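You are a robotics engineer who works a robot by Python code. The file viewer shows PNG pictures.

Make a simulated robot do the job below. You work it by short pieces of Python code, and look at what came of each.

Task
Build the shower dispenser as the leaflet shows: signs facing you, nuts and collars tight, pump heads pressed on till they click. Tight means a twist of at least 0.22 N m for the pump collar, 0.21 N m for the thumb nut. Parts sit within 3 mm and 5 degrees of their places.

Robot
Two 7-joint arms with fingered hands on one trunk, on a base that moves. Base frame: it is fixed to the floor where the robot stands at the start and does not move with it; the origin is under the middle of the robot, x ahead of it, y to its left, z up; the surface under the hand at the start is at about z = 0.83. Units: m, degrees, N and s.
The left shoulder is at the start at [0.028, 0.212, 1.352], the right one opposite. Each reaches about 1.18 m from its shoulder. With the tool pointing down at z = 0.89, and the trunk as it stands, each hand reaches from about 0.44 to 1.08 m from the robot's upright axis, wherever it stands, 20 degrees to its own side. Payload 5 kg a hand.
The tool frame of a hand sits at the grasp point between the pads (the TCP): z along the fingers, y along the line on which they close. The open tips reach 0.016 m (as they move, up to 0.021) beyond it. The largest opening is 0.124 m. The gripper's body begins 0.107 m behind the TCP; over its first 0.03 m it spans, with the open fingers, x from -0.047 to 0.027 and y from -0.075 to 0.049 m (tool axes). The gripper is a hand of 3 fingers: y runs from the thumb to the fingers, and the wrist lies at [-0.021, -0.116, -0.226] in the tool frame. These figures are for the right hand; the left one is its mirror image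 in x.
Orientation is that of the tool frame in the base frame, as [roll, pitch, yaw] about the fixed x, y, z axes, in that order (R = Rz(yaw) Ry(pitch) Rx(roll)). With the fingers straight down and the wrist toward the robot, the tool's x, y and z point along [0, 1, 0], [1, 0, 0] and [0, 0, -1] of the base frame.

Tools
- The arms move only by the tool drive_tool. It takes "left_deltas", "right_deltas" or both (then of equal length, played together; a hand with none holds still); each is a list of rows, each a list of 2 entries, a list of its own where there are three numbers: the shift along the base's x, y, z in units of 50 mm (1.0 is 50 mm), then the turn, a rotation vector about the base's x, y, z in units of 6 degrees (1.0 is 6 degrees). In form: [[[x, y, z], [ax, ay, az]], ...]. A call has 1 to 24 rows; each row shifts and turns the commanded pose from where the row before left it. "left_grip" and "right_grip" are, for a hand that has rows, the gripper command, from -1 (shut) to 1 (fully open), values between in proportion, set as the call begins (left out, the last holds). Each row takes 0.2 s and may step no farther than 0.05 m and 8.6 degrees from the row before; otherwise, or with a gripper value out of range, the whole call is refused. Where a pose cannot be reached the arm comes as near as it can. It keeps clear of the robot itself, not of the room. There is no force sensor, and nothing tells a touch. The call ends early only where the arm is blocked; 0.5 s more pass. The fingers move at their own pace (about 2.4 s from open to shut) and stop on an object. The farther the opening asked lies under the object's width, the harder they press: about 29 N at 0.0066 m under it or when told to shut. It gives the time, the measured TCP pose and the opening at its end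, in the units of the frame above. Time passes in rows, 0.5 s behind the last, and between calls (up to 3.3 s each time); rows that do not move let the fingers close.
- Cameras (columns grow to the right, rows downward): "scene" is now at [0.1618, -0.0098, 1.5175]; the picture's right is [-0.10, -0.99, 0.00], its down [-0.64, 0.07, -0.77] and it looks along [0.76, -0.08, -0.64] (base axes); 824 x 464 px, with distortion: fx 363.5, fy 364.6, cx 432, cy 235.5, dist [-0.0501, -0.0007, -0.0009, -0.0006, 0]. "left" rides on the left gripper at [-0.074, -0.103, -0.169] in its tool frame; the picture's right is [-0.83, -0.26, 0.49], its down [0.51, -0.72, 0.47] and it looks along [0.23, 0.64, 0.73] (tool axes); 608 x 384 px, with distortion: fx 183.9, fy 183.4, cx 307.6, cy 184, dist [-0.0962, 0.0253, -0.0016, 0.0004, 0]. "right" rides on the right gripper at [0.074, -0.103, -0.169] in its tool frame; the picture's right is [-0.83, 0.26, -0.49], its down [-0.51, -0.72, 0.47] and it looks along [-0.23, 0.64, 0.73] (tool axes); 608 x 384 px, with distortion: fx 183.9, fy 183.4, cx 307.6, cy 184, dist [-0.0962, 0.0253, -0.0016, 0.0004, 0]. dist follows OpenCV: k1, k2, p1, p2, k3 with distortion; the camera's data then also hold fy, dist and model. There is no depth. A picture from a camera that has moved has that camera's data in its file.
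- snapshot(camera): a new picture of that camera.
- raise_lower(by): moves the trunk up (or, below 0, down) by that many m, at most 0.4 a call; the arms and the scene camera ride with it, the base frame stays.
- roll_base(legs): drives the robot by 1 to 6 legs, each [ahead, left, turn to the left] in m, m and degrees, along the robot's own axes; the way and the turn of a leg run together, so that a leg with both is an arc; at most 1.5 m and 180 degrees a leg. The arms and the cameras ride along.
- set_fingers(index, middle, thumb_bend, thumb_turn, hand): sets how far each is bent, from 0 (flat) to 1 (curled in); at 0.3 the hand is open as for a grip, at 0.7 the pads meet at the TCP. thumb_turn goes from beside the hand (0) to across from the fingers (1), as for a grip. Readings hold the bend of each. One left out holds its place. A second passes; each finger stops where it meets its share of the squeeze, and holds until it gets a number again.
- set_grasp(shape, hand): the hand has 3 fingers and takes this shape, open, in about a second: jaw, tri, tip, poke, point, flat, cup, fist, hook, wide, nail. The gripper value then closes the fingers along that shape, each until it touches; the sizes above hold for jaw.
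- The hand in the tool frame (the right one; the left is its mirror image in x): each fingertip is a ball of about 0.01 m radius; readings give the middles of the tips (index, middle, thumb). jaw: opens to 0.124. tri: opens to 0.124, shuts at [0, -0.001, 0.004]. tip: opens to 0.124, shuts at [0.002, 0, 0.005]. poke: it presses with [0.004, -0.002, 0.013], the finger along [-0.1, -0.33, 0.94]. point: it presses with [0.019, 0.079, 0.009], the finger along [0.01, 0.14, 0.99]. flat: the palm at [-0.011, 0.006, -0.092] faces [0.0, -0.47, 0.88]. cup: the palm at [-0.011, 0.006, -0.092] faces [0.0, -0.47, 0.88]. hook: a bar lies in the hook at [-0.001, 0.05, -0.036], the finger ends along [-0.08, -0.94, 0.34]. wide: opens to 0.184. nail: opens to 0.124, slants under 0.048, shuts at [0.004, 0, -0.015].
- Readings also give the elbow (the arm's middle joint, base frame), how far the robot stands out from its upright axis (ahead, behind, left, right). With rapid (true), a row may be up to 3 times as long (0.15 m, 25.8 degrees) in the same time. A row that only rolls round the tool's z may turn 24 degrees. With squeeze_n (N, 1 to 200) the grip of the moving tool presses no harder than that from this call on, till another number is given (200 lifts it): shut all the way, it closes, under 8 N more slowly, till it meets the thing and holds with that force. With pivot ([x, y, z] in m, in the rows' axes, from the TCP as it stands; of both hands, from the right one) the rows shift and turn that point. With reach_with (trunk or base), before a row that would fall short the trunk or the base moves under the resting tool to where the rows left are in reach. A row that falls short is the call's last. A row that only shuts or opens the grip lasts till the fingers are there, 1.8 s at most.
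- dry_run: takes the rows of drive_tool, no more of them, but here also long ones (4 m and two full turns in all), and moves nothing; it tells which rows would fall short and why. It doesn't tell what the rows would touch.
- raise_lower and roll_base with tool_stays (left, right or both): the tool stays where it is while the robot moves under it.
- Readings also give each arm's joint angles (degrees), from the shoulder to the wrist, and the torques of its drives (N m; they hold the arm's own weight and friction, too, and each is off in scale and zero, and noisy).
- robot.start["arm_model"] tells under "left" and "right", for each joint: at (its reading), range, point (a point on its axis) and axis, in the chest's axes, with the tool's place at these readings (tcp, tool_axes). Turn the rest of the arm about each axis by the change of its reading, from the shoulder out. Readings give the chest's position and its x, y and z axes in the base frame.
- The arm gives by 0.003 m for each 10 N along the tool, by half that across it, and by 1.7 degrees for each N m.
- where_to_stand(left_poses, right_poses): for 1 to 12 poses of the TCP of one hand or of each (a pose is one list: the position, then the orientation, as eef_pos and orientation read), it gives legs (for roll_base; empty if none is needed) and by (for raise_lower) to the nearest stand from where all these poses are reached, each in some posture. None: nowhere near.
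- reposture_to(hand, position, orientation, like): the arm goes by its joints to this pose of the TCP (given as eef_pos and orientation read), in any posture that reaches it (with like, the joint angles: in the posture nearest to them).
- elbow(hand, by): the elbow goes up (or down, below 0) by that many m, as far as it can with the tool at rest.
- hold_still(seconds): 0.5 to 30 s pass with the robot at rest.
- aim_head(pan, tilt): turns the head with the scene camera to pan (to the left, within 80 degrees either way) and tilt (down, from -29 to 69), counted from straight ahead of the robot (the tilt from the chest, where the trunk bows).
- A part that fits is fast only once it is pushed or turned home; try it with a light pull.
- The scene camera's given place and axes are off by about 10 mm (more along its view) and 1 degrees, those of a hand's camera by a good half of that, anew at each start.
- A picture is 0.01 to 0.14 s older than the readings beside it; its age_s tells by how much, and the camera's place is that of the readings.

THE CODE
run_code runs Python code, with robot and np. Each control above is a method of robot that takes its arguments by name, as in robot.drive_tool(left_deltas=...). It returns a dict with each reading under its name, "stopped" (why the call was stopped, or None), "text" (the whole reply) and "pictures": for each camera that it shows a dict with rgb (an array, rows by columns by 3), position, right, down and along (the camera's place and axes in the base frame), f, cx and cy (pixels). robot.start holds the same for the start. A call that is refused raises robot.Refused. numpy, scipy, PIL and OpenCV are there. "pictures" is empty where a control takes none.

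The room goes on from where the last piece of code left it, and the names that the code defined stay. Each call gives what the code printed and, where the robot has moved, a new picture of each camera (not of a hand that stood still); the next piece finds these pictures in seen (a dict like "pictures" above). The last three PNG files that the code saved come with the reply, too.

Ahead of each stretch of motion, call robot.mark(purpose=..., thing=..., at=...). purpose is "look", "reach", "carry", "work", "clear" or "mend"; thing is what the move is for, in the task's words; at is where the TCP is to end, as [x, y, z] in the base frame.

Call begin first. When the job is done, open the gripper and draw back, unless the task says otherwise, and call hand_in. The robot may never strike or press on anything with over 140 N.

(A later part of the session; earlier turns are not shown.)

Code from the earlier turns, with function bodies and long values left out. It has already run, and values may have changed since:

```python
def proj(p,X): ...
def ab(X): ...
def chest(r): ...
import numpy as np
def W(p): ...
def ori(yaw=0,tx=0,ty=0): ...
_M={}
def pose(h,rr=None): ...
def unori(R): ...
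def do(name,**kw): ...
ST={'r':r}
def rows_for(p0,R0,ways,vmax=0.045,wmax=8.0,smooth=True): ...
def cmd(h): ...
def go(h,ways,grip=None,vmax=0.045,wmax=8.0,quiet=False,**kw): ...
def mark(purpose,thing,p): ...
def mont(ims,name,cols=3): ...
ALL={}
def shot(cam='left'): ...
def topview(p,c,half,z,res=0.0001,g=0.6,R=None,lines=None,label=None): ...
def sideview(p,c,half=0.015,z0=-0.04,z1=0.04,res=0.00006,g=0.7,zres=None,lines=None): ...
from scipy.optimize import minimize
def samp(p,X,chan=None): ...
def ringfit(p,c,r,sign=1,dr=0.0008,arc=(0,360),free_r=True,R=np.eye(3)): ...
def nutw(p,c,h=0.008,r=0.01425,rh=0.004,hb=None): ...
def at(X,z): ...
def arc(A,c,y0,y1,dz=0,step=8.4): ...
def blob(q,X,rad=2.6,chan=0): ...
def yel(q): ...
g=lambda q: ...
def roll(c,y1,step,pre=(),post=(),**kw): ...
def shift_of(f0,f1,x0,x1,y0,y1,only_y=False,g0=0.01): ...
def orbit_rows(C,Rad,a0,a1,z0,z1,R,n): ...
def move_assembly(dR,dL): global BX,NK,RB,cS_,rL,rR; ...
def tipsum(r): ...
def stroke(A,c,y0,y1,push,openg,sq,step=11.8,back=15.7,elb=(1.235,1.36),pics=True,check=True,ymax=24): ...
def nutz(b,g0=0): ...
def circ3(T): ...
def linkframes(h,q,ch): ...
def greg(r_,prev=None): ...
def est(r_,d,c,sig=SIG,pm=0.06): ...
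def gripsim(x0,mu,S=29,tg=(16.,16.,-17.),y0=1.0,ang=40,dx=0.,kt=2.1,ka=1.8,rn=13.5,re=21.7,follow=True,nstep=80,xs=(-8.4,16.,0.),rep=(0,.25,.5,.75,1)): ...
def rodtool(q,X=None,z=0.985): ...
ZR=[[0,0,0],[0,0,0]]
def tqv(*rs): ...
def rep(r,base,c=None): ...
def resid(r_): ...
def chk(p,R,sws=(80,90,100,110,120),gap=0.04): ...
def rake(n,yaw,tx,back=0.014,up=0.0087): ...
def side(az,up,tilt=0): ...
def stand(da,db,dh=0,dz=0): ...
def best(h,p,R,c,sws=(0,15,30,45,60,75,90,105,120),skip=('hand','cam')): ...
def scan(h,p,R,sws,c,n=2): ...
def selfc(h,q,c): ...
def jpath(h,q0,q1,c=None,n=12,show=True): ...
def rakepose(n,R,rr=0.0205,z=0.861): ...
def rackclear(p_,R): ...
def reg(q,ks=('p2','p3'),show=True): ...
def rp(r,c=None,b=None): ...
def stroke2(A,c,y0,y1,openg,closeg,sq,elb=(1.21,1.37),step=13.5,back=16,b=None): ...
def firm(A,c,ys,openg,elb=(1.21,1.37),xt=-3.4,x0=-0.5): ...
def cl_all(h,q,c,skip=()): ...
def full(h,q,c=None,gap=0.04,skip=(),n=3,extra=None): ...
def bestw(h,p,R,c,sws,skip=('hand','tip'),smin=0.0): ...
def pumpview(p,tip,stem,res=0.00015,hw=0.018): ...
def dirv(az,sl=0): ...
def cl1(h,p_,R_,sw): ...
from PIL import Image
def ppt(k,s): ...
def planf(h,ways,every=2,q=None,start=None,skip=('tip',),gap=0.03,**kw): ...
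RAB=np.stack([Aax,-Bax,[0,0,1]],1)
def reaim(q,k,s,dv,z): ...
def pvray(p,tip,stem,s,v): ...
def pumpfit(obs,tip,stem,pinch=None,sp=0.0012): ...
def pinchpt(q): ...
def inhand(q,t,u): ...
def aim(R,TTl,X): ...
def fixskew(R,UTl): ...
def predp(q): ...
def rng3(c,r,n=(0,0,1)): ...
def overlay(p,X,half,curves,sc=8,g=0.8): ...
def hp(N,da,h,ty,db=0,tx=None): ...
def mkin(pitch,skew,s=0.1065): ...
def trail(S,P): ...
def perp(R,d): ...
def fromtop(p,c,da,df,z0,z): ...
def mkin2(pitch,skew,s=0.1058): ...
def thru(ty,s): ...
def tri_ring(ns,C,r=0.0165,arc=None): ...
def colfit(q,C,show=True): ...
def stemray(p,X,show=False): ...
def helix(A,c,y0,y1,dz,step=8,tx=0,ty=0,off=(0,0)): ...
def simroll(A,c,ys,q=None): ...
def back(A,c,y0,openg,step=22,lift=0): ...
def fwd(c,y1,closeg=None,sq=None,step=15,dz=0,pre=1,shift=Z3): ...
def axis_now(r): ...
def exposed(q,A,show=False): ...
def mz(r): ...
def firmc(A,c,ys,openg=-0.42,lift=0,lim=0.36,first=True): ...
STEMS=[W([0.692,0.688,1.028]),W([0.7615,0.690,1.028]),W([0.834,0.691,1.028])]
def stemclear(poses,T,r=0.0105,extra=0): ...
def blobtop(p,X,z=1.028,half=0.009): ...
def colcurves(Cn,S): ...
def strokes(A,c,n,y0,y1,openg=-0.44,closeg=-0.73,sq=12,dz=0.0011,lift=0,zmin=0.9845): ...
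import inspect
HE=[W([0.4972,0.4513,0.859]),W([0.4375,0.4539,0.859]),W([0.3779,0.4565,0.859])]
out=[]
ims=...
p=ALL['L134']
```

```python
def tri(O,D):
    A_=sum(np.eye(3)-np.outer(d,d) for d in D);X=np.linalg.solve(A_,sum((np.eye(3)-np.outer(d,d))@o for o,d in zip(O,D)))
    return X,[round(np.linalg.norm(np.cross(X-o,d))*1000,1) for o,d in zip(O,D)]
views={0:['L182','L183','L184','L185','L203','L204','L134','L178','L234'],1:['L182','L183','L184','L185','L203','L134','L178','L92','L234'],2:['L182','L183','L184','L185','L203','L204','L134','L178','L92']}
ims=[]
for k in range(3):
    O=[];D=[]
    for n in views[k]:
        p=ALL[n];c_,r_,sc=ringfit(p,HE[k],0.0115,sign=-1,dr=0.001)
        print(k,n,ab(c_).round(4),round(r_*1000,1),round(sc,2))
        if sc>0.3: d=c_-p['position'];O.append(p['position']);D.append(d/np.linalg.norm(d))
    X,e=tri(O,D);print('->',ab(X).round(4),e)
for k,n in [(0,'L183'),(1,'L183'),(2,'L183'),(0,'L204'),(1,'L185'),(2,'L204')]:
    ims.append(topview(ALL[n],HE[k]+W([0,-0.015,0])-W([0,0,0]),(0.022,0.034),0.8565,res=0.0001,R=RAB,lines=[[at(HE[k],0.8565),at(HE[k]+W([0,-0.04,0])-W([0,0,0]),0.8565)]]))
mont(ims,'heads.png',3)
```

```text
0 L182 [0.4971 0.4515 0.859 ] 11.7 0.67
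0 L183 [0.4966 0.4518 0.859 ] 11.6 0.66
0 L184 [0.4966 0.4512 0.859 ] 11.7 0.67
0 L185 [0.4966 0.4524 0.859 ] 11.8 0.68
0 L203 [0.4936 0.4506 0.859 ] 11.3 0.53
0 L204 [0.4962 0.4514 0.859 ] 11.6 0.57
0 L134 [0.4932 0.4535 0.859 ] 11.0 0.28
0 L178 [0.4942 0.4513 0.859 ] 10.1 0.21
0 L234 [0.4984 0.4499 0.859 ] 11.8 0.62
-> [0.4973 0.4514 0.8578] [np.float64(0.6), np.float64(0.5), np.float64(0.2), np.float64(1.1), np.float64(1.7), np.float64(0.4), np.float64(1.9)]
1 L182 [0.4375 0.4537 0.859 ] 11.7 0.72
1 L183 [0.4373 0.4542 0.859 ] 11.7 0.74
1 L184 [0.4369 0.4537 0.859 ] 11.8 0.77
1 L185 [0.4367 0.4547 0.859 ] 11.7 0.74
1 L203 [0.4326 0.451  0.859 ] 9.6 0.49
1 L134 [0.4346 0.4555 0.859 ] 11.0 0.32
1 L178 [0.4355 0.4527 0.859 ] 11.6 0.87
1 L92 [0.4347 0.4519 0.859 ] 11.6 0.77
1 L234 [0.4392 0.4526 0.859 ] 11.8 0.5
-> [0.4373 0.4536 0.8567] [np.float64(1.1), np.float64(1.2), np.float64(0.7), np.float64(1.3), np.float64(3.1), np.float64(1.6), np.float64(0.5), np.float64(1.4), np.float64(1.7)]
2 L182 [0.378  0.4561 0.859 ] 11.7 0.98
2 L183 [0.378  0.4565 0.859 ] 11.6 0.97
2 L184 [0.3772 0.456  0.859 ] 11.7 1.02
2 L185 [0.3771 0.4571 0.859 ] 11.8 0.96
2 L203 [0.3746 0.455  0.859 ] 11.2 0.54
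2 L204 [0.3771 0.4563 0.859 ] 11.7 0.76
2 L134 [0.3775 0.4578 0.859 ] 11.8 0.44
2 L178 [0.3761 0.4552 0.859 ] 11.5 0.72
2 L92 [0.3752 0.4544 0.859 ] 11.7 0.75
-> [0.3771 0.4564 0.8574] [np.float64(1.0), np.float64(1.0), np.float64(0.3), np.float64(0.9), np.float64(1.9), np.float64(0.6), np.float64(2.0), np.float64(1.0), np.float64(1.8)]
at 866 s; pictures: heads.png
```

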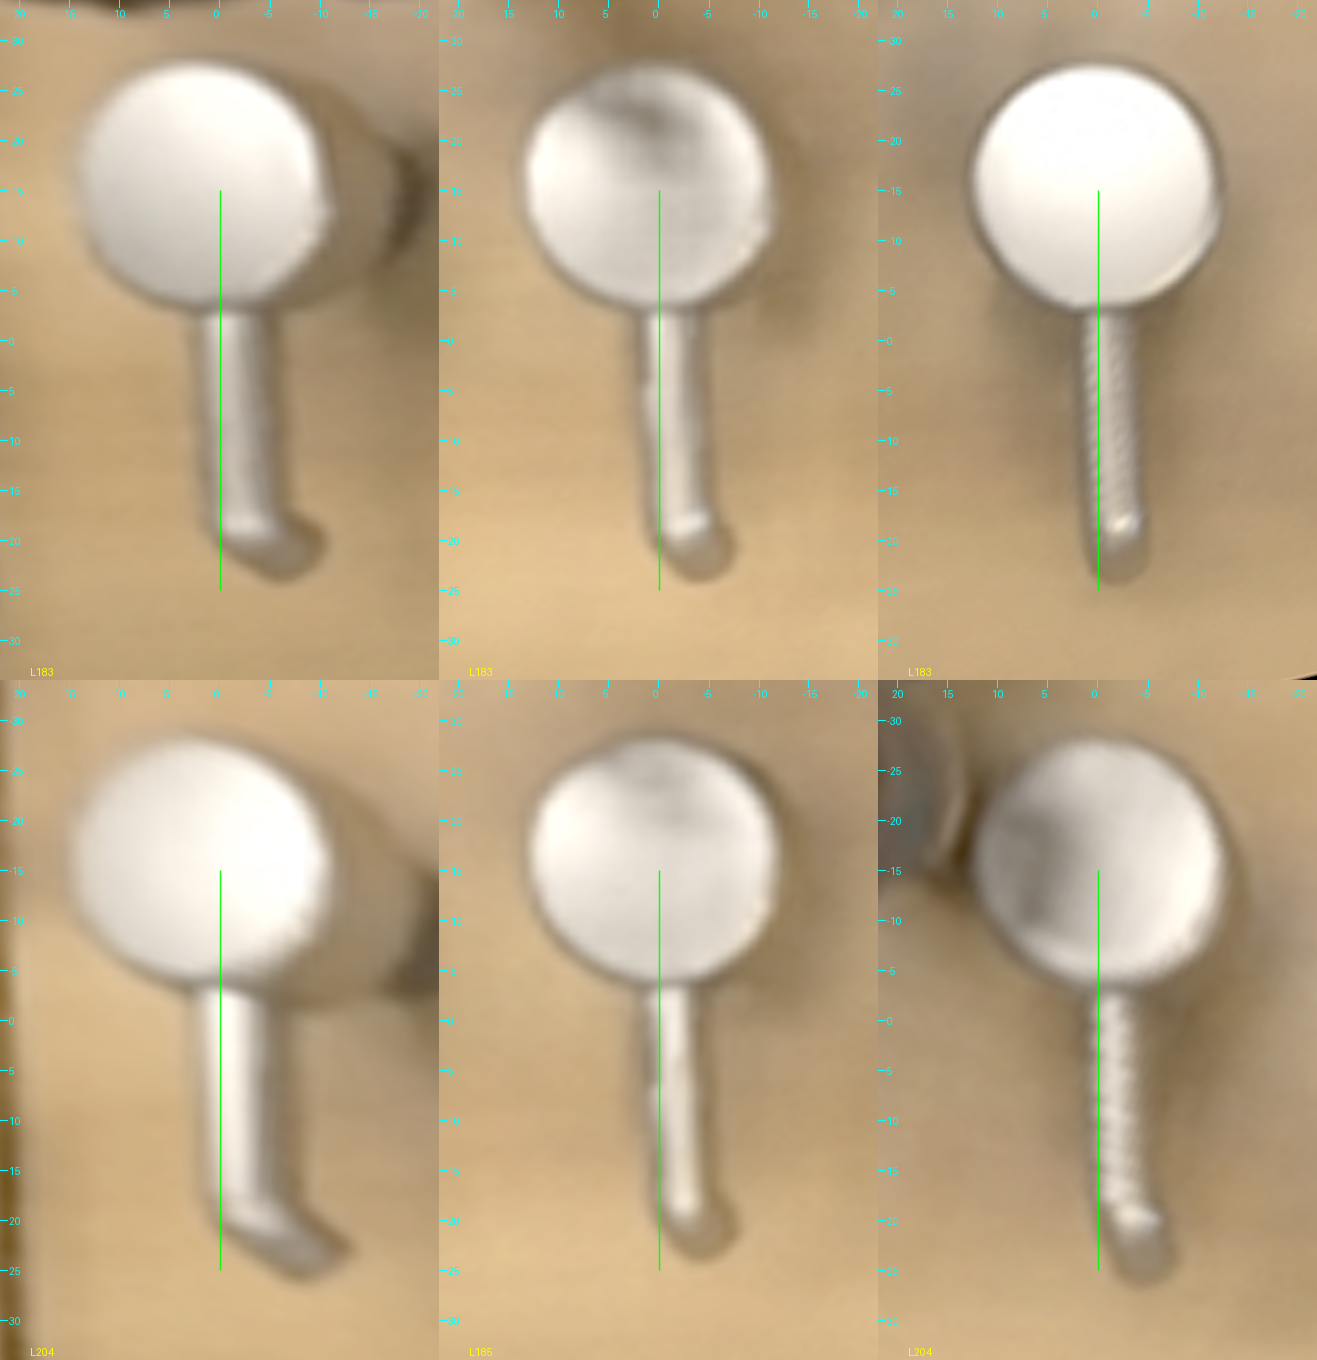

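```python
cH=np.array([0.0035,0.001,0.0045])
YP=54
def gp(X,yaw,z,c=cH):
    p=at(X,z)-ori(yaw)@np.array([c[0],c[1],0]);return p
H0=W([0.4968,0.4515,0.859])
p0=cmd('left')[0]
ways=[(at(p0,1.025),ori(-50),1),(at(p0,1.052),ori(-35),2),(W([0.625,0.665,1.05]),ori(-10)),(W([0.53,0.625,1.03]),ori(15)),(W([0.485,0.52,0.96]),ori(42)),(gp(H0,YP,0.895),ori(YP))]
q=planf('left',ways,every=1)
rows,poses=rows_for(*cmd('left'),ways);print(stemclear(poses,ST['r']['left_fingertips']))
```

```text
0 [0.693 0.686 1.025] [-50.   0.  -0.] sw 88 j4 62 [(0.048, 'upshelf', 'fore'), (0.052, 'upshelf', 'drum')]
1 [0.693 0.686 1.038] [-42.   0.  -0.] sw 89 j4 58 [(0.041, 'upshelf', 'drum'), (0.046, 'upshelf', 'fore')]
2 [0.693 0.686 1.052] [-35.   0.  -0.] sw 90 j4 55 [(0.029, 'upshelf', 'drum'), (0.038, 'upshelf', 'neck')]
3 [0.676 0.681 1.052] [-29.   0.  -0.] sw 91 j4 51 [(0.03, 'upshelf', 'drum'), (0.037, 'upshelf', 'neck')]
4 [0.659 0.675 1.051] [-22.   0.  -0.] sw 91 j4 48 [(0.028, 'upshelf', 'drum'), (0.037, 'upshelf', 'neck')]
5 [0.642 0.67  1.05 ] [-16.   0.  -0.] sw 91 j4 45 [(0.026, 'upshelf', 'drum'), (0.041, 'upshelf', 'neck')]
6 [0.625 0.665 1.05 ] [-10.   0.  -0.] sw 91 j4 42 [(0.027, 'upshelf', 'drum'), (0.048, 'upshelf', 'neck')]
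7 [0.601 0.655 1.045] [-4.  0. -0.] sw 91 j4 39 [(0.038, 'upshelf', 'drum'), (0.061, 'upshelf', 'neck')]
8 [0.577 0.645 1.04 ] [ 3.  0. -0.] sw 90 j4 37 [(0.05, 'upshelf', 'drum'), (0.074, 'leaflet', 'hand')]
9 [0.554 0.635 1.035] [ 9.  0. -0.] sw 90 j4 36 [(0.06, 'leaflet', 'hand'), (0.062, 'upshelf', 'drum')]
10 [0.53  0.625 1.03 ] [15.  0. -0.] sw 89 j4 34 [(0.058, 'leaflet', 'hand'), (0.073, 'upshelf', 'drum')]
11 [0.519 0.599 1.012] [22.  0. -0.] sw 89 j6 29 [(0.057, 'leaflet', 'hand'), (0.087, 'leaflet', 'cuff')]
12 [0.508 0.572 0.995] [28.  0. -0.] sw 88 j6 23 [(0.074, 'leaflet', 'hand'), (0.093, 'leaflet', 'fore')]
13 [0.496 0.546 0.978] [35.  0. -0.] sw 87 j6 17 [(0.06, 'leaflet', 'hand'), (0.088, 'leaflet', 'fore')]
14 [0.485 0.52  0.96 ] [42.  0. -0.] sw 86 j6 11 [(0.052, 'leaflet', 'hand'), (0.085, 'leaflet', 'fore')]
15 [0.488 0.498 0.938] [46.  0. -0.] sw 85 j6 8 [(0.043, 'leaflet', 'hand'), (0.084, 'leaflet', 'fore')]
16 [0.491 0.476 0.917] [50.  0. -0.] sw 84 j6 6 [(0.037, 'leaflet', 'hand'), (0.085, 'leaflet', 'fore')]
17 [0.494 0.454 0.895] [54.  0. -0.] sw 83 j6 4 [(0.029, 'leaflet', 'hand'), (0.086, 'leaflet', 'fore')]
rows 18 worst (0.026, 'upshelf', 'drum')
[13, 13, 17, 19, 24, 33, 45, 64, 85, 108, 132, 150, 172, 197, 224, 237, 250, 264]
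at 866 s; pictures: none, as the robot has not moved
```

```python
YP=50
ways=[(at(p0,1.025),ori(-50),1),(at(p0,1.05),ori(-38),2),(W([0.625,0.665,1.046]),ori(-14)),(W([0.53,0.625,1.028]),ori(12)),(W([0.487,0.52,0.955]),ori(38)),(gp(H0,YP,0.888),ori(YP))]
mark('reach','pump head',gp(H0,YP,0.859))
r=go('left',ways,grip=-0.44);rp(r);print(r['left_joint angles'],_M['left']['rng'])
q=shot('left');c_,r_,sc=ringfit(q,H0,0.0115,sign=-1,dr=0.001);print(q['name'],ab(c_).round(4),r_,sc)
mont([overlay(q,H0,50,[(rng3(c_,r_),(0,255,0))],sc=8)],'a.png',1)
```

```text
t 870.2 stop None | left tcp [0.4934 0.4515 0.8861] ori [50.8 -0.6  0.2] gap 0.0353 sw 83 q [  78.7   35.6  -95.3  120.6   34.7 -109.9  131.5] tq [33.72, 0.45, 17.52, 6.71, -1.09, -1.2, 0.4] (0.046, 'leaflet', 'hand')
   err mm [-0.4 -2.  -1.9] deg [-0.54  0.33  0.8 ]
t 870.2 yaw 51 tips x [-8.4 15.6  0.1] y [ 27.7  27.  -27.2] (array([2.8, 1.3]), 28.7) z 0.8861 off [-0.4 -2.  -1.9] | F tool [ 0.1  0.9 -0.3] Mz cw -0.05 +-0.09 chi 28.5 elb 1.17
[78.7, 35.6, -95.3, 120.6, 34.7, -109.9, 131.5] [[ -66.  170.]
 [ -23.  147.]
 [-147.  147.]
 [   2.  144.]
 [-164.  164.]
 [-115.  115.]
 [-172.  172.]]
L235 [0.4963 0.4532 0.859 ] 0.010359645760589587 0.30816790870007005
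at 870 s; pictures: scene, left, a.png
```

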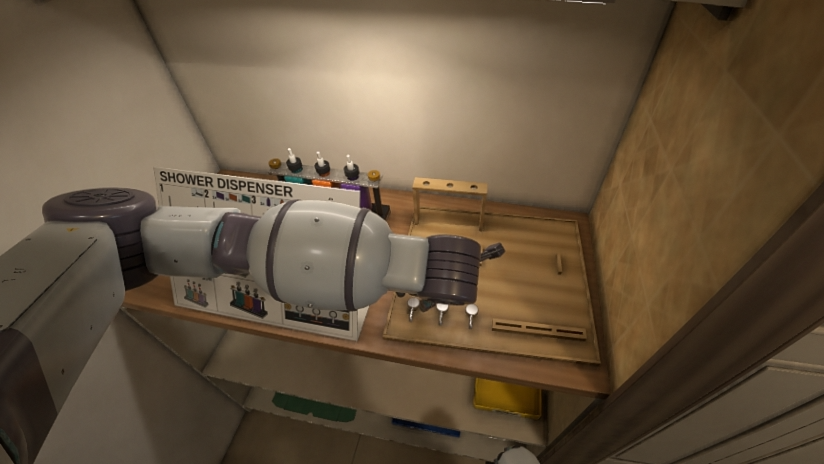

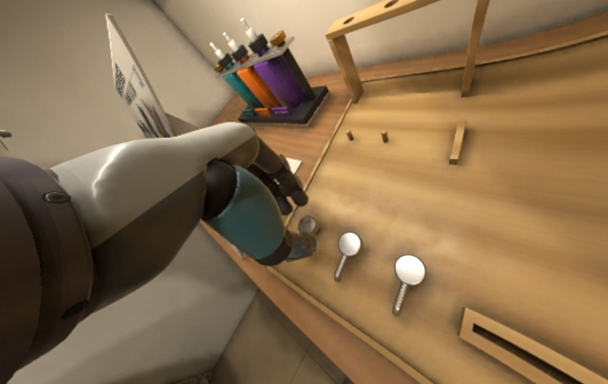

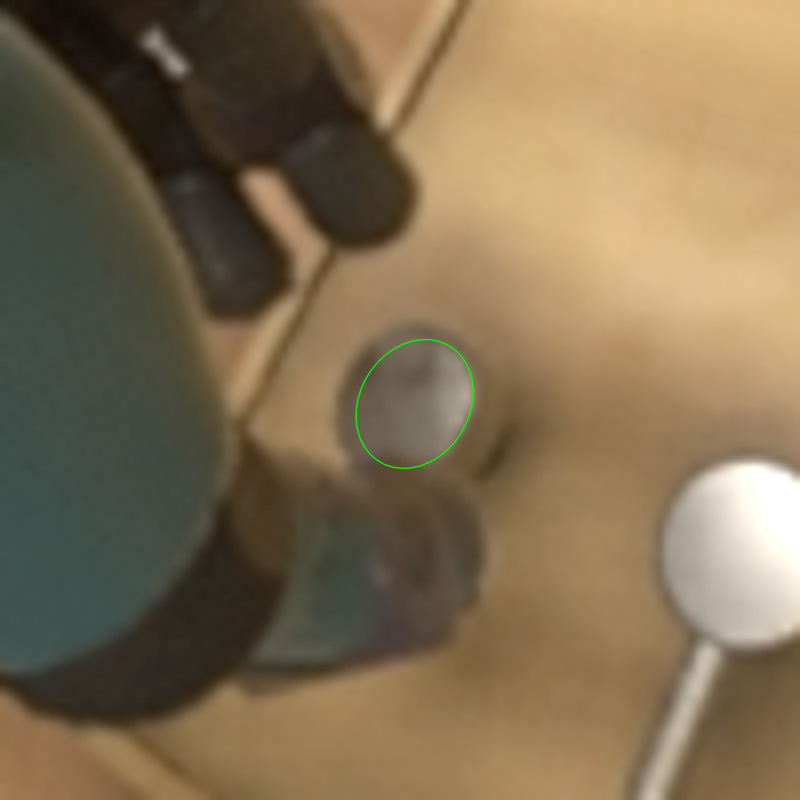

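```python
ZT=0.858
cs=[]
for k in (1,2):
    c_,r_,sc=ringfit(q,at(HE[k],ZT),0.0117,sign=-1,dr=0.001);print(k,ab(c_).round(4),r_,sc);cs.append(c_)
H0=cs[0]+(cs[0]-cs[1]);print(ab(H0).round(4))
def headcurves(C,sd,col=(0,255,0)):
    "C top centre; sd: unit spout direction"
    z=np.array([0,0,1.])
    return [(rng3(C,0.012),col),(rng3(C-z*0.0105,0.0125),(255,0,0)),(rng3(C-z*0.0205,0.0075),(0,255,255)),([C+sd*0.012-z*0.003,C+sd*0.034-z*0.003,C+sd*0.0365-z*0.008],(255,255,0))]
def sdir(ang): # angle CCW from straight to the aisle
    return W([-np.sin(np.radians(ang)),-np.cos(np.radians(ang)),0])-W([0,0,0])
H0b=cs[0]+W([0.0597,-0.0025,0])-W([0,0,0])
mont([overlay(q,X,32,headcurves(X,sdir(2.5)),sc=8) for X in (H0b,cs[0],cs[1])],'a.png',3)
print('tool',(pose('left')[1].T@(H0b-pose('left')[0])*1000).round(1),(q['pose'][1].T@(H0b-q['pose'][0])*1000).round(1))
```

```text
1 [0.4384 0.4554 0.858 ] 0.011868756365014938 0.7972781294056072
2 [0.3786 0.4577 0.858 ] 0.011811081190644005 0.9180137056120586
[0.4982 0.4531 0.858 ]
tool [ 2.   4.2 28.1] [ 2.3  3.4 27.6]
at 870 s; pictures: a.png
```

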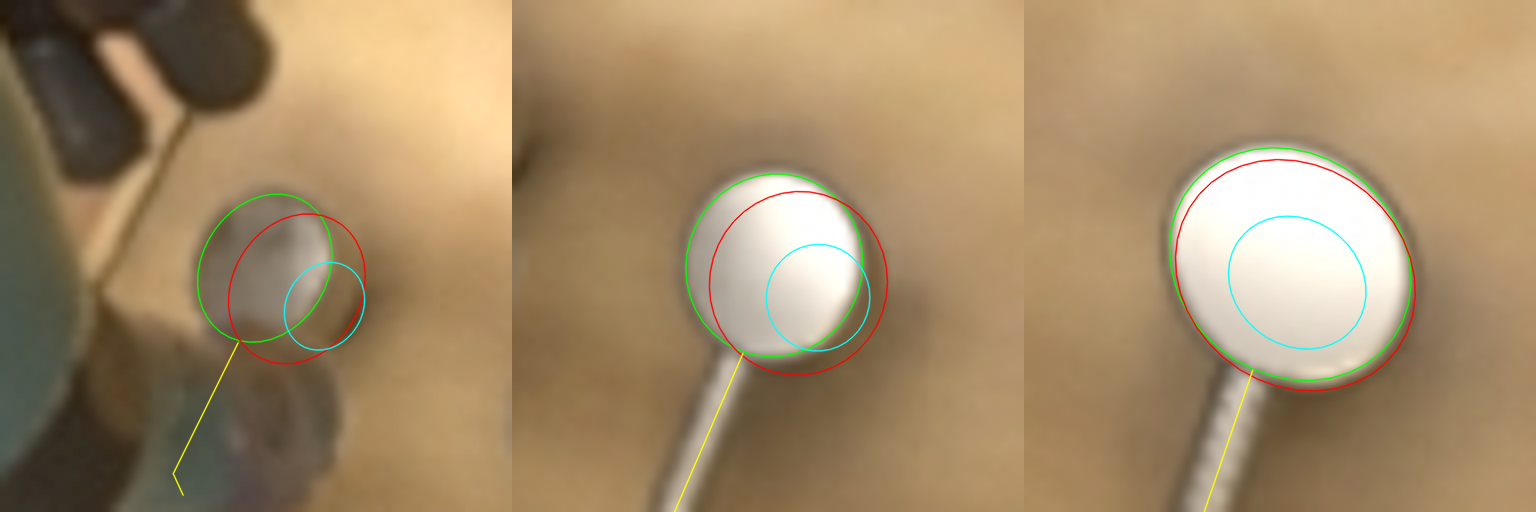

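```python
pc,Rc=cmd('left');tgt=at(pc+Rc@np.array([-0.001,0.0024,0]),0.8598)
r=go('left',[(at(tgt,0.875),ori(YP),1),(tgt,ori(YP),2)],quiet=True);rp(r)
def headlook(others,base_k,show=True):
    q=shot('left');cs=[]
    for k in others:
        c_,r_,sc=ringfit(q,at(HE[k],ZT),0.0117,sign=-1,dr=0.001);print(k,ab(c_).round(4),round(r_,4),round(sc,2));cs.append(c_+(HE[base_k]-HE[k]))
    X=np.mean(cs,0);print(q['name'],ab(X).round(4),'tool',(q['pose'][1].T@(X-q['pose'][0])*1000).round(1));return q,X
HE=[W([0.4972,0.4513,0.858]),W([0.4375,0.4538,0.858]),W([0.3777,0.4562,0.858])]
q,X=headlook((1,2),0)
mont([overlay(q,X,36,headcurves(X,sdir(2.5)),sc=9),overlay(q,X,36,[],sc=9)],'a.png',2)
```

```text
t 871.1 yaw 51 tips x [-8.4 15.6  0.1] y [ 27.7  27.  -27.2] (array([2.8, 1.3]), 28.7) z 0.8569 off [-2.4 -2.7 -2.9] | F tool [-0.3  0.4 -0.3] Mz cw -0.06 +-0.09 chi 18.5 elb 1.16
1 [0.4391 0.4539 0.858 ] 0.0118 0.78
2 [0.3793 0.4561 0.858 ] 0.0117 0.93
L236 [0.4988 0.4513 0.858 ] tool [ 4.2  1.1 -0.9]
at 871 s; pictures: scene, left, a.png
```

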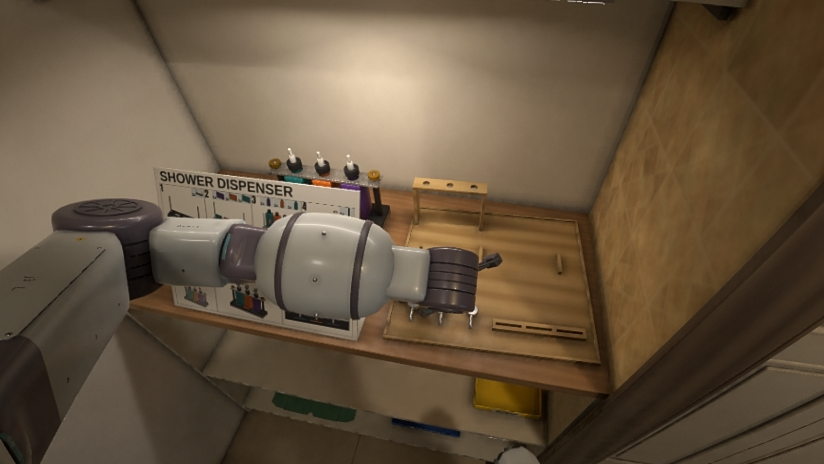

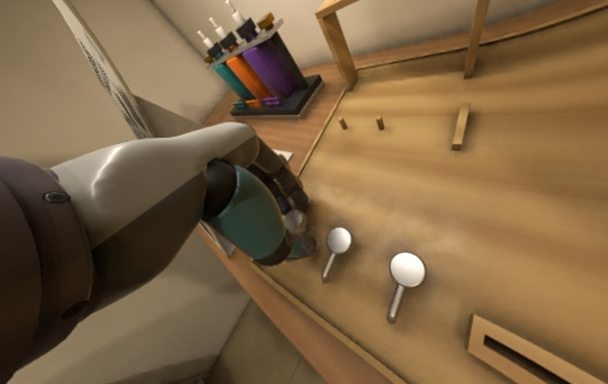

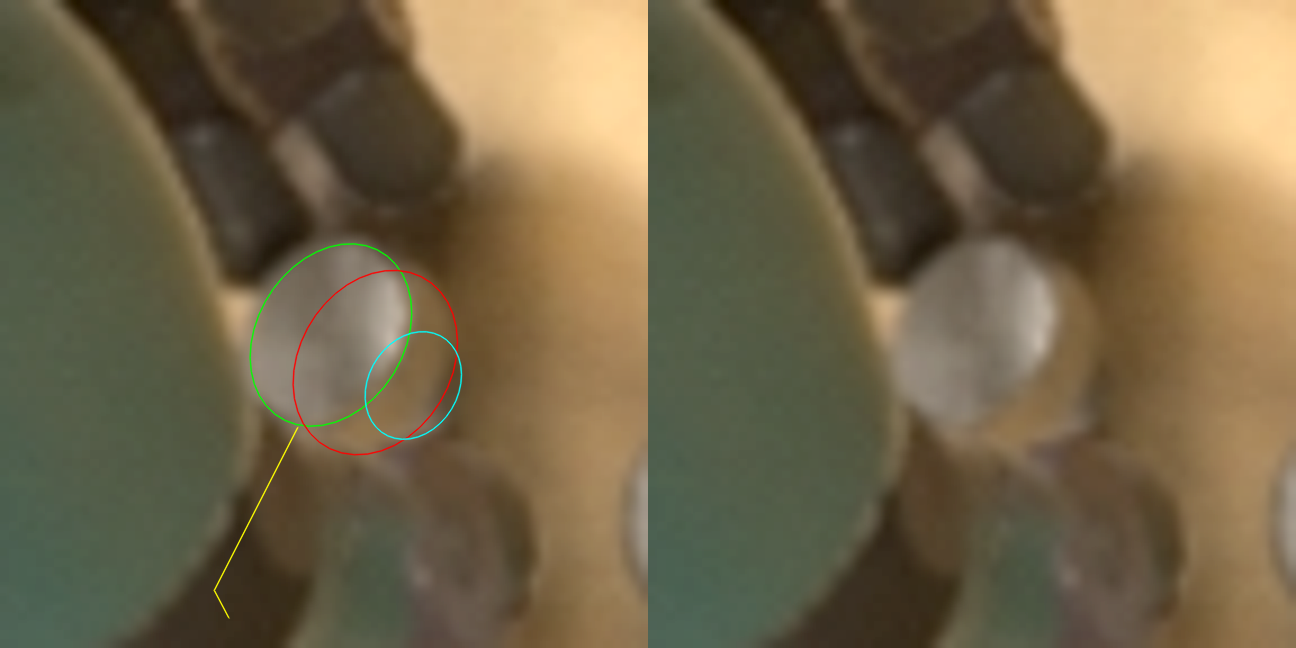

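```python
r=do('drive_tool',left_deltas=[ZR],left_grip=-0.88,squeeze_n=11);rp(r);print(r['left_finger_gap'],np.array(r['left_fingertips'])*1000)
qb=q;q,X2=headlook((1,2),0)
mont([overlay(q,X2,36,headcurves(X2,sdir(2.5)),sc=9),overlay(q,X2,36,[],sc=9)],'a.png',2)
```

```text
t 872.5 yaw 51 tips x [-8.6 15.1 -1.2] y [ 15.9  19.5 -20.2] (array([5.9, 0.1]), 21.5) z 0.8572 off [-2.5 -2.6 -2.6] | F tool [-0.2  0.6 -0.2] Mz cw 0.03 +-0.08 chi 14.8 elb 1.16
0.0183 [[ -8.6  15.9   5.1]
 [ 15.1  19.5   4.8]
 [ -1.2 -20.2   2.8]]
1 [0.439  0.4538 0.858 ] 0.0118 0.75
2 [0.3791 0.456  0.858 ] 0.0118 0.92
L237 [0.4987 0.4512 0.858 ] tool [ 4.2  1.1 -0.6]
at 872 s; pictures: scene, left, a.png
```

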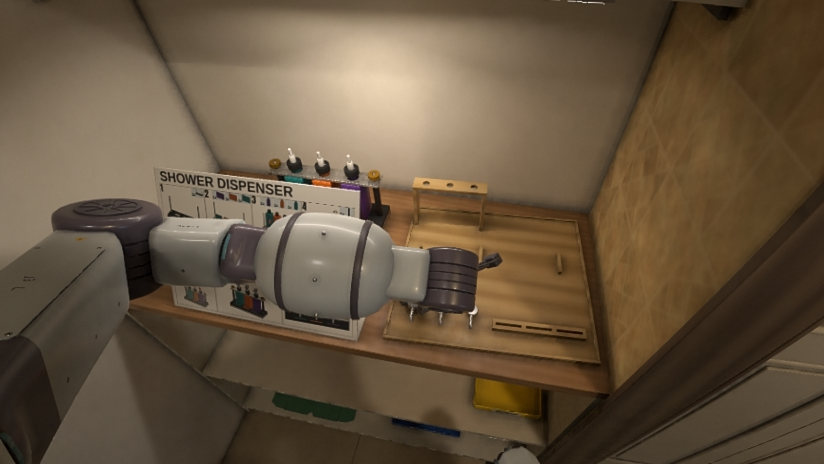

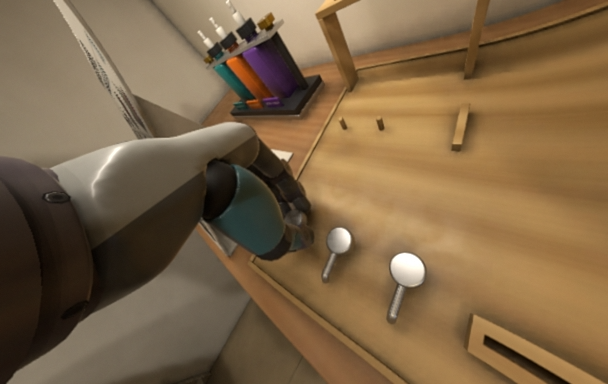

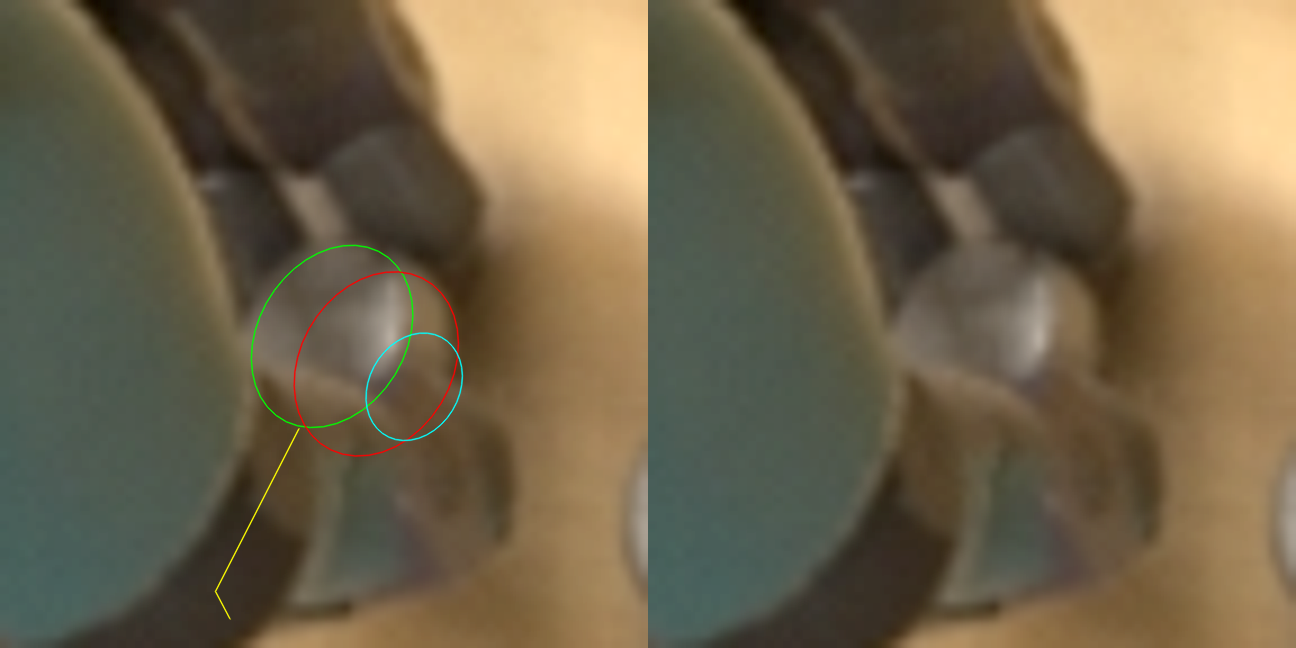

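```python
qg=q;rg=r;YQ=46.5
def intool(q,Xt): return q['pose'][0]+q['pose'][1]@np.array(Xt)
for d in [(-0.13,-0.055,1.045),(-0.1,-0.055,1.045),(0,-0.035,1.056),(0.012,-0.03,1.056),(0.0,-0.025,1.056),(0.02,-0.02,1.056),(0,0,1.056)]:
    P=at(STEMS[2]+W([d[0],d[1],0])-W([0,0,0]),d[2]);print(d,[np.ravel(proj(qg,intool(qg,ori(YQ).T@(at(S,z)-P)))).round() for S in STEMS for z in (1.028,1.0105)])
p0=cmd('left')[0]
V1=W([0.72,0.635,1.046])
ways=[(at(p0,0.885),ori(YP),2),(W([0.49,0.53,0.965]),ori(47)),(W([0.53,0.62,1.03]),ori(YQ)),(W([0.61,0.64,1.046]),ori(YQ)),(V1,ori(YQ))]
q_=planf('left',ways,every=1)
```

```text
(-0.13, -0.055, 1.045) [array([330., 187.]), array([335., 194.]), array([290., 178.]), array([296., 183.]), array([260., 171.]), array([267., 176.])]
(-0.1, -0.055, 1.045) [array([352., 192.]), array([356., 199.]), array([306., 181.]), array([312., 187.]), array([272., 173.]), array([278., 179.])]
(0, -0.035, 1.056) [array([454., 241.]), array([451., 245.]), array([376., 217.]), array([379., 222.]), array([320., 201.]), array([326., 206.])]
(0.012, -0.03, 1.056) [array([470., 251.]), array([466., 255.]), array([386., 225.]), array([388., 230.]), array([326., 207.]), array([332., 212.])]
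(0.0, -0.025, 1.056) [array([451., 252.]), array([449., 255.]), array([372., 226.]), array([376., 231.]), array([317., 208.]), array([323., 213.])]
(0.02, -0.02, 1.056) [array([480., 267.]), array([475., 270.]), array([391., 237.]), array([393., 241.]), array([329., 216.]), array([334., 221.])]
(0, 0, 1.056) [array([445., 282.]), array([443., 283.]), array([364., 249.]), array([368., 252.]), array([309., 226.]), array([315., 230.])]
0 [0.495 0.456 0.872] [50.  0. -0.] sw 83 j6 7 [(0.034, 'leaflet', 'hand'), (0.082, 'leaflet', 'fore')]
1 [0.495 0.456 0.885] [50.  0. -0.] sw 83 j6 6 [(0.033, 'leaflet', 'hand'), (0.086, 'leaflet', 'fore')]
2 [0.493 0.481 0.912] [49.  0. -0.] sw 83 j6 7 [(0.036, 'leaflet', 'hand'), (0.082, 'leaflet', 'fore')]
3 [0.492 0.505 0.938] [48.  0. -0.] sw 84 j6 7 [(0.042, 'leaflet', 'hand'), (0.078, 'leaflet', 'fore')]
4 [0.49  0.53  0.965] [47.  0. -0.] sw 84 j6 8 [(0.048, 'leaflet', 'hand'), (0.078, 'leaflet', 'fore')]
5 [0.503 0.56  0.987] [47.  0. -0.] sw 84 j6 9 [(0.056, 'leaflet', 'hand'), (0.078, 'leaflet', 'fore')]
6 [0.517 0.59  1.008] [47.  0. -0.] sw 85 j6 11 [(0.083, 'leaflet', 'hand'), (0.084, 'leaflet', 'fore')]
7 [0.53 0.62 1.03] [46.  0. -0.] sw 85 j6 12 [(0.061, 'upshelf', 'drum'), (0.077, 'upshelf', 'fore')]
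8 [0.57  0.63  1.038] [46.  0. -0.] sw 86 j6 15 [(0.049, 'upshelf', 'drum'), (0.063, 'leaflet', 'hand')]
9 [0.61  0.64  1.046] [46.  0. -0.] sw 86 j6 17 [(0.036, 'upshelf', 'drum'), (0.059, 'upshelf', 'neck')]
10 [0.647 0.638 1.046] [46.  0. -0.] sw 87 j6 19 [(0.037, 'upshelf', 'drum'), (0.062, 'upshelf', 'neck')]
11 [0.683 0.637 1.046] [46.  0. -0.] sw 87 j6 22 [(0.037, 'upshelf', 'drum'), (0.061, 'leaflet', 'hand')]
12 [0.72  0.635 1.046] [46.  0. -0.] sw 88 j6 24 [(0.038, 'upshelf', 'drum'), (0.06, 'leaflet', 'hand')]
rows 13 worst (0.033, 'leaflet', 'hand')
at 872 s; pictures: none, as the robot has not moved
```

```python
V2=W([0.832,0.659,1.056])
ways=[(at(p0,0.885),ori(YP),2),(W([0.49,0.53,0.965]),ori(48)),(W([0.53,0.62,1.03]),ori(YQ)),(W([0.62,0.642,1.048]),ori(YQ)),(W([0.79,0.652,1.054]),ori(YQ)),(V2,ori(YQ),2)]
mark('carry','pump head',at(STEMS[2],1.04))
r=go('left',ways);rp(r);q=shot('left');s=shot('scene')
def stemcurves(A,zt=1.028,col=(0,255,0)):
    return [(rng3(at(A,zt),0.0035),col),(rng3(at(A,zt-0.0175),0.007),(255,0,0)),(rng3(at(A,zt-0.0365),0.0165),(0,255,255))]
mont([overlay(q,at(STEMS[2],1.015),36,stemcurves(STEMS[2]),sc=9),overlay(q,at(STEMS[2],1.015),36,[],sc=9),overlay(q,at(STEMS[1],1.015),36,stemcurves(STEMS[1]),sc=9),overlay(q,at(STEMS[0],1.015),36,stemcurves(STEMS[0]),sc=9)],'a.png',2)
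```

```text
t 876.8 stop None | left tcp [0.8299 0.6582 1.0543] ori [47.5 -0.4  0.1] gap 0.0177 sw 88 q [ 93.3  58.4 -84.5  96.9  46.8 -83.3  85.6] tq [36.64, 2.0, 21.2, 2.46, -1.45, -0.25, 0.44] (0.021, 'upshelf', 'wrist')
   err mm [-2.1 -0.8 -1.7] deg [-0.35  0.22  1.  ]
t 876.8 yaw 48 tips x [-8.8 14.9 -0.9] y [ 15.4  18.5 -20. ] (array([ 5.3, -0. ]), 20.9) z 1.0543 off [-2.1 -0.8 -1.7] | F tool [-0.2 -0.5 -0.8] Mz cw -0.08 +-0.08 chi 3.7 elb 1.30
at 877 s; pictures: scene, left, a.png
```

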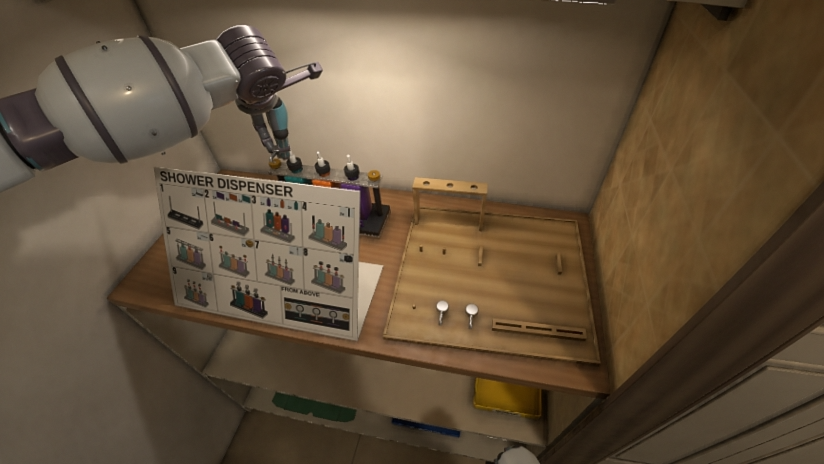

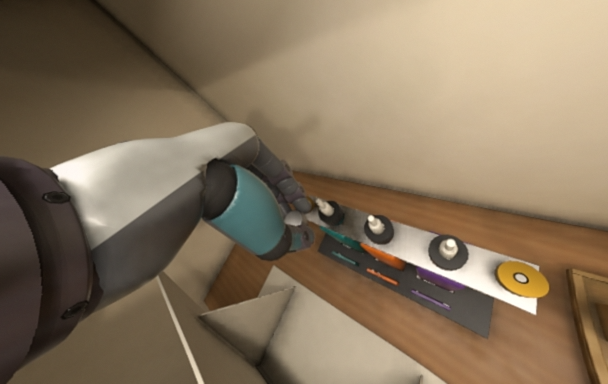

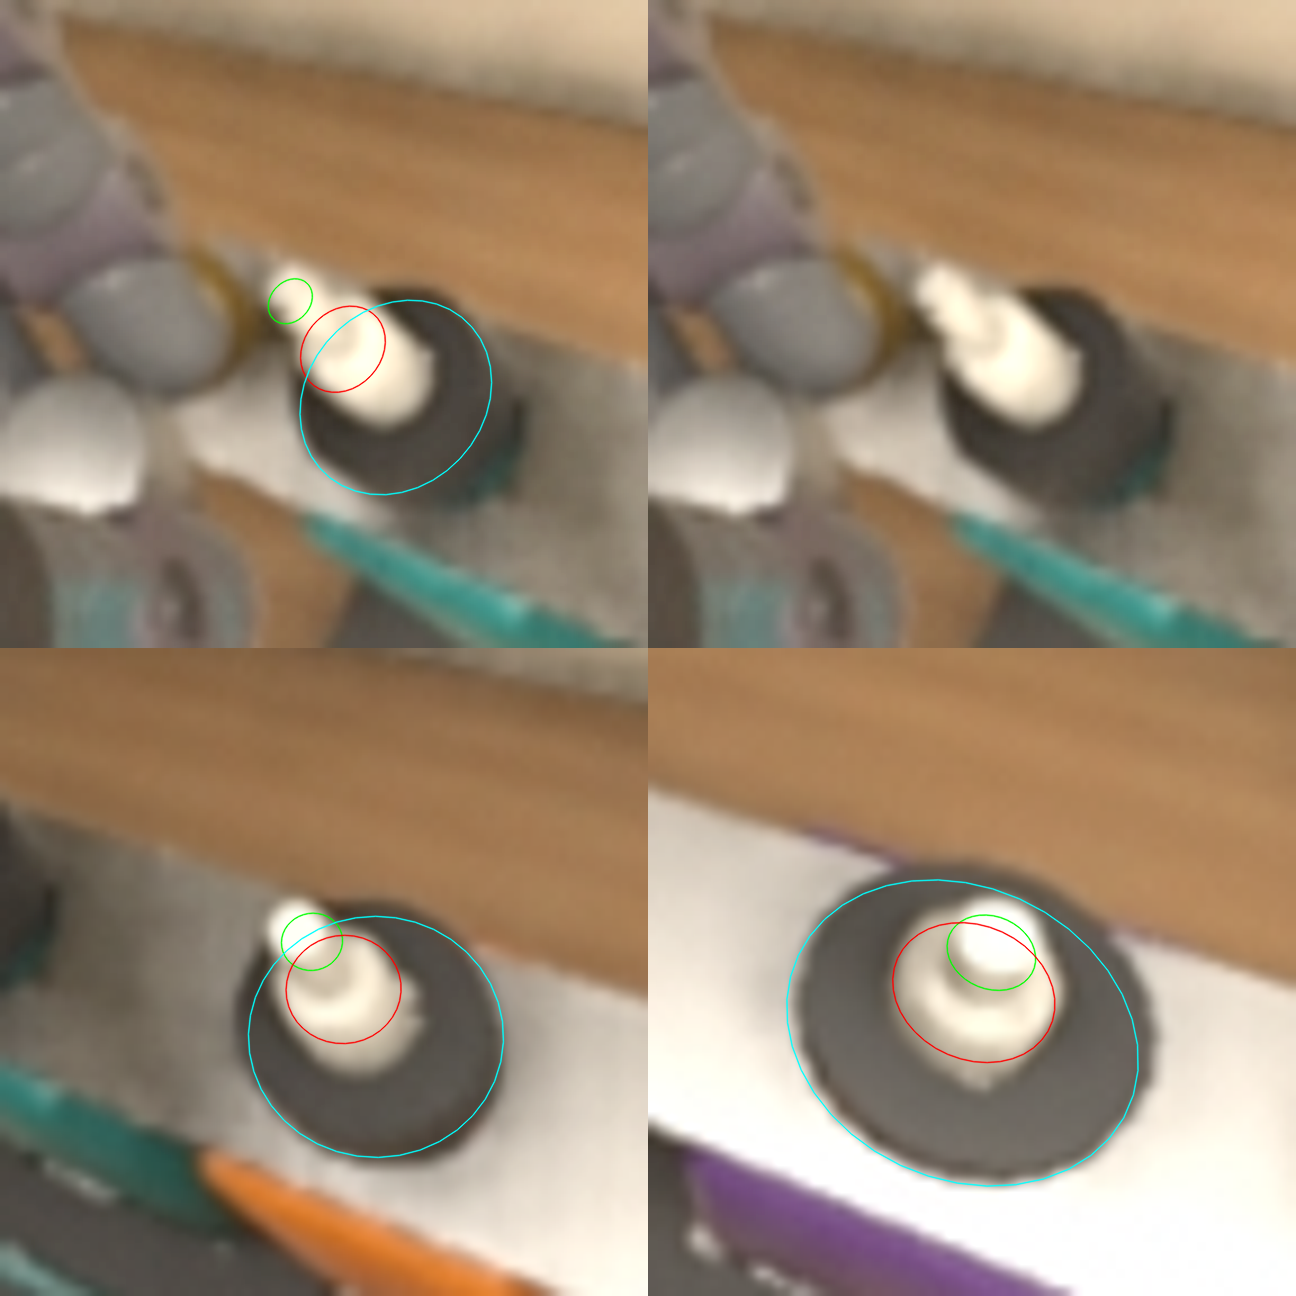

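```python
def cyl_outline(p,A,z1,z0,r,far=True,near=False,n=14):
    "points and outward normals of the outline of an upright cylinder"
    d=A-p['position'];d[2]=0;D=np.linalg.norm(d);d/=D;u=np.array([d[1],-d[0],0]);P=[];N=[]
    if far:
        for t in np.linspace(-90,90,n):
            e=np.cos(np.radians(t))*d+np.sin(np.radians(t))*u;P.append(at(A,z1)+r*e);N.append(e)
    if near:
        for t in np.linspace(-90,90,n):
            e=-np.cos(np.radians(t))*d+np.sin(np.radians(t))*u;P.append(at(A,z0)+r*e);N.append(e)
    for z in np.linspace(z1,z0,6)[1:-1]:
        for s_ in(-1,1):P.append(at(A,z)+s_*r*u);N.append(s_*u)
    return np.array(P),np.array(N)
def edgefit(p,A,fn,dr=0.001,ch_=None):
    def f(x):
        P,N=fn(A+W([x[0]/1000,x[1]/1000,0])-W([0,0,0]),x[2]/1000)
        a=samp(p,P-N*dr).min(1).clip(3);b=samp(p,P+N*dr).min(1).clip(3);d=(a-b)/100;return -np.mean(np.sign(d)*np.abs(d)**0.8)
    b=min((minimize(f,[i,j,0],method='Nelder-Mead',options=dict(xatol=0.02,fatol=1e-4,initial_simplex=np.array([i,j,0])+np.r_[[[0,0,0]],np.eye(3)*0.7])) for i in(-2,0,2) for j in(-2,0,2)),key=lambda o:o.fun)
    return A+W([b.x[0]/1000,b.x[1]/1000,0])-W([0,0,0]),b.x[2],-b.fun
def stemfit(p,A,zt=1.028): return edgefit(p,at(A,zt),lambda X,dr:cyl_outline(p,X,zt,zt-0.008,0.0035+dr))
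def footfit(p,A,zc=0.9915): return edgefit(p,at(A,zc),lambda X,dr:cyl_outline(p,X,zc+0.012,zc,0.007+dr,far=False,near=True))
for k in range(3):
    a=stemfit(q,STEMS[k]);b=footfit(q,STEMS[k]);print(k,ab(a[0]).round(4),round(a[1],2),round(a[2],2),'foot',ab(b[0]).round(4),round(b[1],2),round(b[2],2))
for n,p in ALL.items():
    if n[0]=='L' and int(n[1:])>=186:
        P,R=p['pose'];T=p['tips']*1000;cc=circ3(T)
        if P[2]>0.98: print(n,ab(P).round(4),round(unori(R)[0]),cc)
```

```text
0 [0.6915 0.6904 1.028 ] -0.36 1.32 foot [0.6909 0.6941 0.9915] 0.26 0.95
1 [0.7638 0.691  1.028 ] -0.36 1.37 foot [0.7688 0.6951 0.9915] 0.16 0.81
2 [0.8347 0.6925 1.028 ] 0.09 0.69 foot [0.8364 0.6931 0.9915] 0.4 0.71
L186 [0.7619 0.6923 1.0508] 55 (array([ 3.4, -1.3]), 23.9)
L187 [0.7607 0.693  1.0217] 55 (array([ 3.4, -1.3]), 23.9)
L188 [0.7599 0.6924 1.0054] 55 (array([ 4. , -1.3]), 23.6)
L189 [0.7587 0.6937 1.0057] 55 (array([ 4.1, -1.1]), 24.1)
L190 [0.7571 0.684  1.0034] -71 (array([ 4.7, -1.3]), 24.0)
L191 [0.7564 0.6851 1.0059] -71 (array([ 4.6, -0.7]), 23.5)
L192 [0.7565 0.6865 1.0061] -71 (array([ 4.1, -1.1]), 24.0)
L193 [0.7558 0.6898 0.9982] 70 (array([ 4.1, -0.1]), 29.6)
L194 [0.7588 0.6839 0.9977] -77 (array([3.4, 1.2]), 23.9)
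L195 [0.7594 0.6834 0.9974] -78 (array([4.3, 1.4]), 24.1)
L196 [0.758  0.6842 0.9973] -77 (array([5.7, 0.3]), 24.6)
L197 [0.759  0.6841 0.9962] -77 (array([ 4.4, -0.1]), 24.8)
L198 [0.7578 0.6882 0.9922] -14 (array([5.2, 0.2]), 24.0)
L199 [0.76   0.6855 0.9923] -46 (array([5.2, 0.1]), 23.9)
L200 [0.7592 0.6858 0.9901] -78 (array([4.2, 1.1]), 23.5)
L201 [0.76   0.6836 0.991 ] -77 (array([5.8, 1. ]), 23.3)
L202 [0.7605 0.6855 0.9897] -77 (array([1.2, 1. ]), 23.4)
L206 [0.8303 0.69   1.0506] 58 (array([6.5, 0.6]), 24.7)
L207 [0.8296 0.6922 1.0179] 58 (array([5.3, 0.9]), 24.9)
L208 [0.8315 0.6934 1.0039] 58 (array([5.3, 0.9]), 24.9)
L209 [0.8291 0.6843 1.0037] -69 (array([6.2, 0.6]), 24.8)
L210 [0.8306 0.6868 1.0069] -69 (array([6.2, 1. ]), 24.4)
L211 [0.8312 0.6846 0.9991] -76 (array([3.7, 0.7]), 24.1)
L212 [0.8311 0.6848 0.9979] -76 (array([3.7, 0.4]), 24.0)
L213 [0.8321 0.6853 0.997 ] -75 (array([4.8, 0.6]), 24.7)
L214 [0.831  0.6846 0.9946] -75 (array([4. , 0.9]), 24.5)
L215 [0.8317 0.6854 0.9947] -73 (array([3.8, 0.5]), 24.5)
L216 [0.8313 0.6861 0.9935] -73 (array([4.1, 0.6]), 24.4)
L217 [0.8312 0.6857 0.9928] -73 (array([6.7, 1.9]), 24.4)
L218 [0.8307 0.6881 0.9905] -49 (array([5.1, 1.3]), 23.3)
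L222 [0.6893 0.69   1.0491] 58 (array([4.4, 1.1]), 23.8)
L223 [0.6891 0.6884 1.0041] 59 (array([4.8, 1.2]), 24.0)
L224 [0.688  0.683  1.0024] -70 (array([4.2, 0.9]), 23.5)
L225 [0.6885 0.6826 1.0062] -69 (array([5.6, 1.1]), 24.0)
L226 [0.6907 0.6823 0.9991] -77 (array([3.4, 1. ]), 24.7)
L227 [0.6892 0.6817 0.9995] -77 (array([4.4, 0.8]), 24.4)
L228 [0.6913 0.6815 0.9996] -77 (array([3.2, 1.5]), 24.3)
L229 [0.6904 0.6811 0.9953] -77 (array([2.7, 1.2]), 23.8)
L230 [0.6896 0.6805 0.9939] -77 (array([3. , 1.4]), 24.5)
L231 [0.6898 0.684  0.9923] -77 (array([0.7, 1.4]), 24.2)
L232 [0.6899 0.6818 0.9917] -77 (array([5.3, 0.3]), 24.6)
L233 [0.6902 0.6845 0.9913] -43 (array([-0.1,  1.3]), 23.7)
L234 [0.6914 0.6825 0.9906] -54 (array([2.8, 1.3]), 28.7)
L238 [0.831  0.6579 1.0546] 48 (array([ 5.3, -0. ]), 20.9)
at 877 s; pictures: none, as the robot has not moved
```

```python
Pn,Rn=pose('left');C=Pn+Rn@np.array([0.0055,0.0002,-0.0007])
mont([overlay(s,C,28,headcurves(C,sdir(-1))+stemcurves(STEMS[2]),sc=12),overlay(s,C,28,[],sc=12),overlay(q,intool(q,[0.0055,0.0002,-0.0007]),24,headcurves(intool(q,[0.0055,0.0002,-0.0007]),sdir(-1)),sc=14),overlay(q,intool(q,[0.0055,0.0002,-0.0007]),24,[],sc=14)],'b.png',2)
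```

```text
at 877 s; pictures: b.png
```

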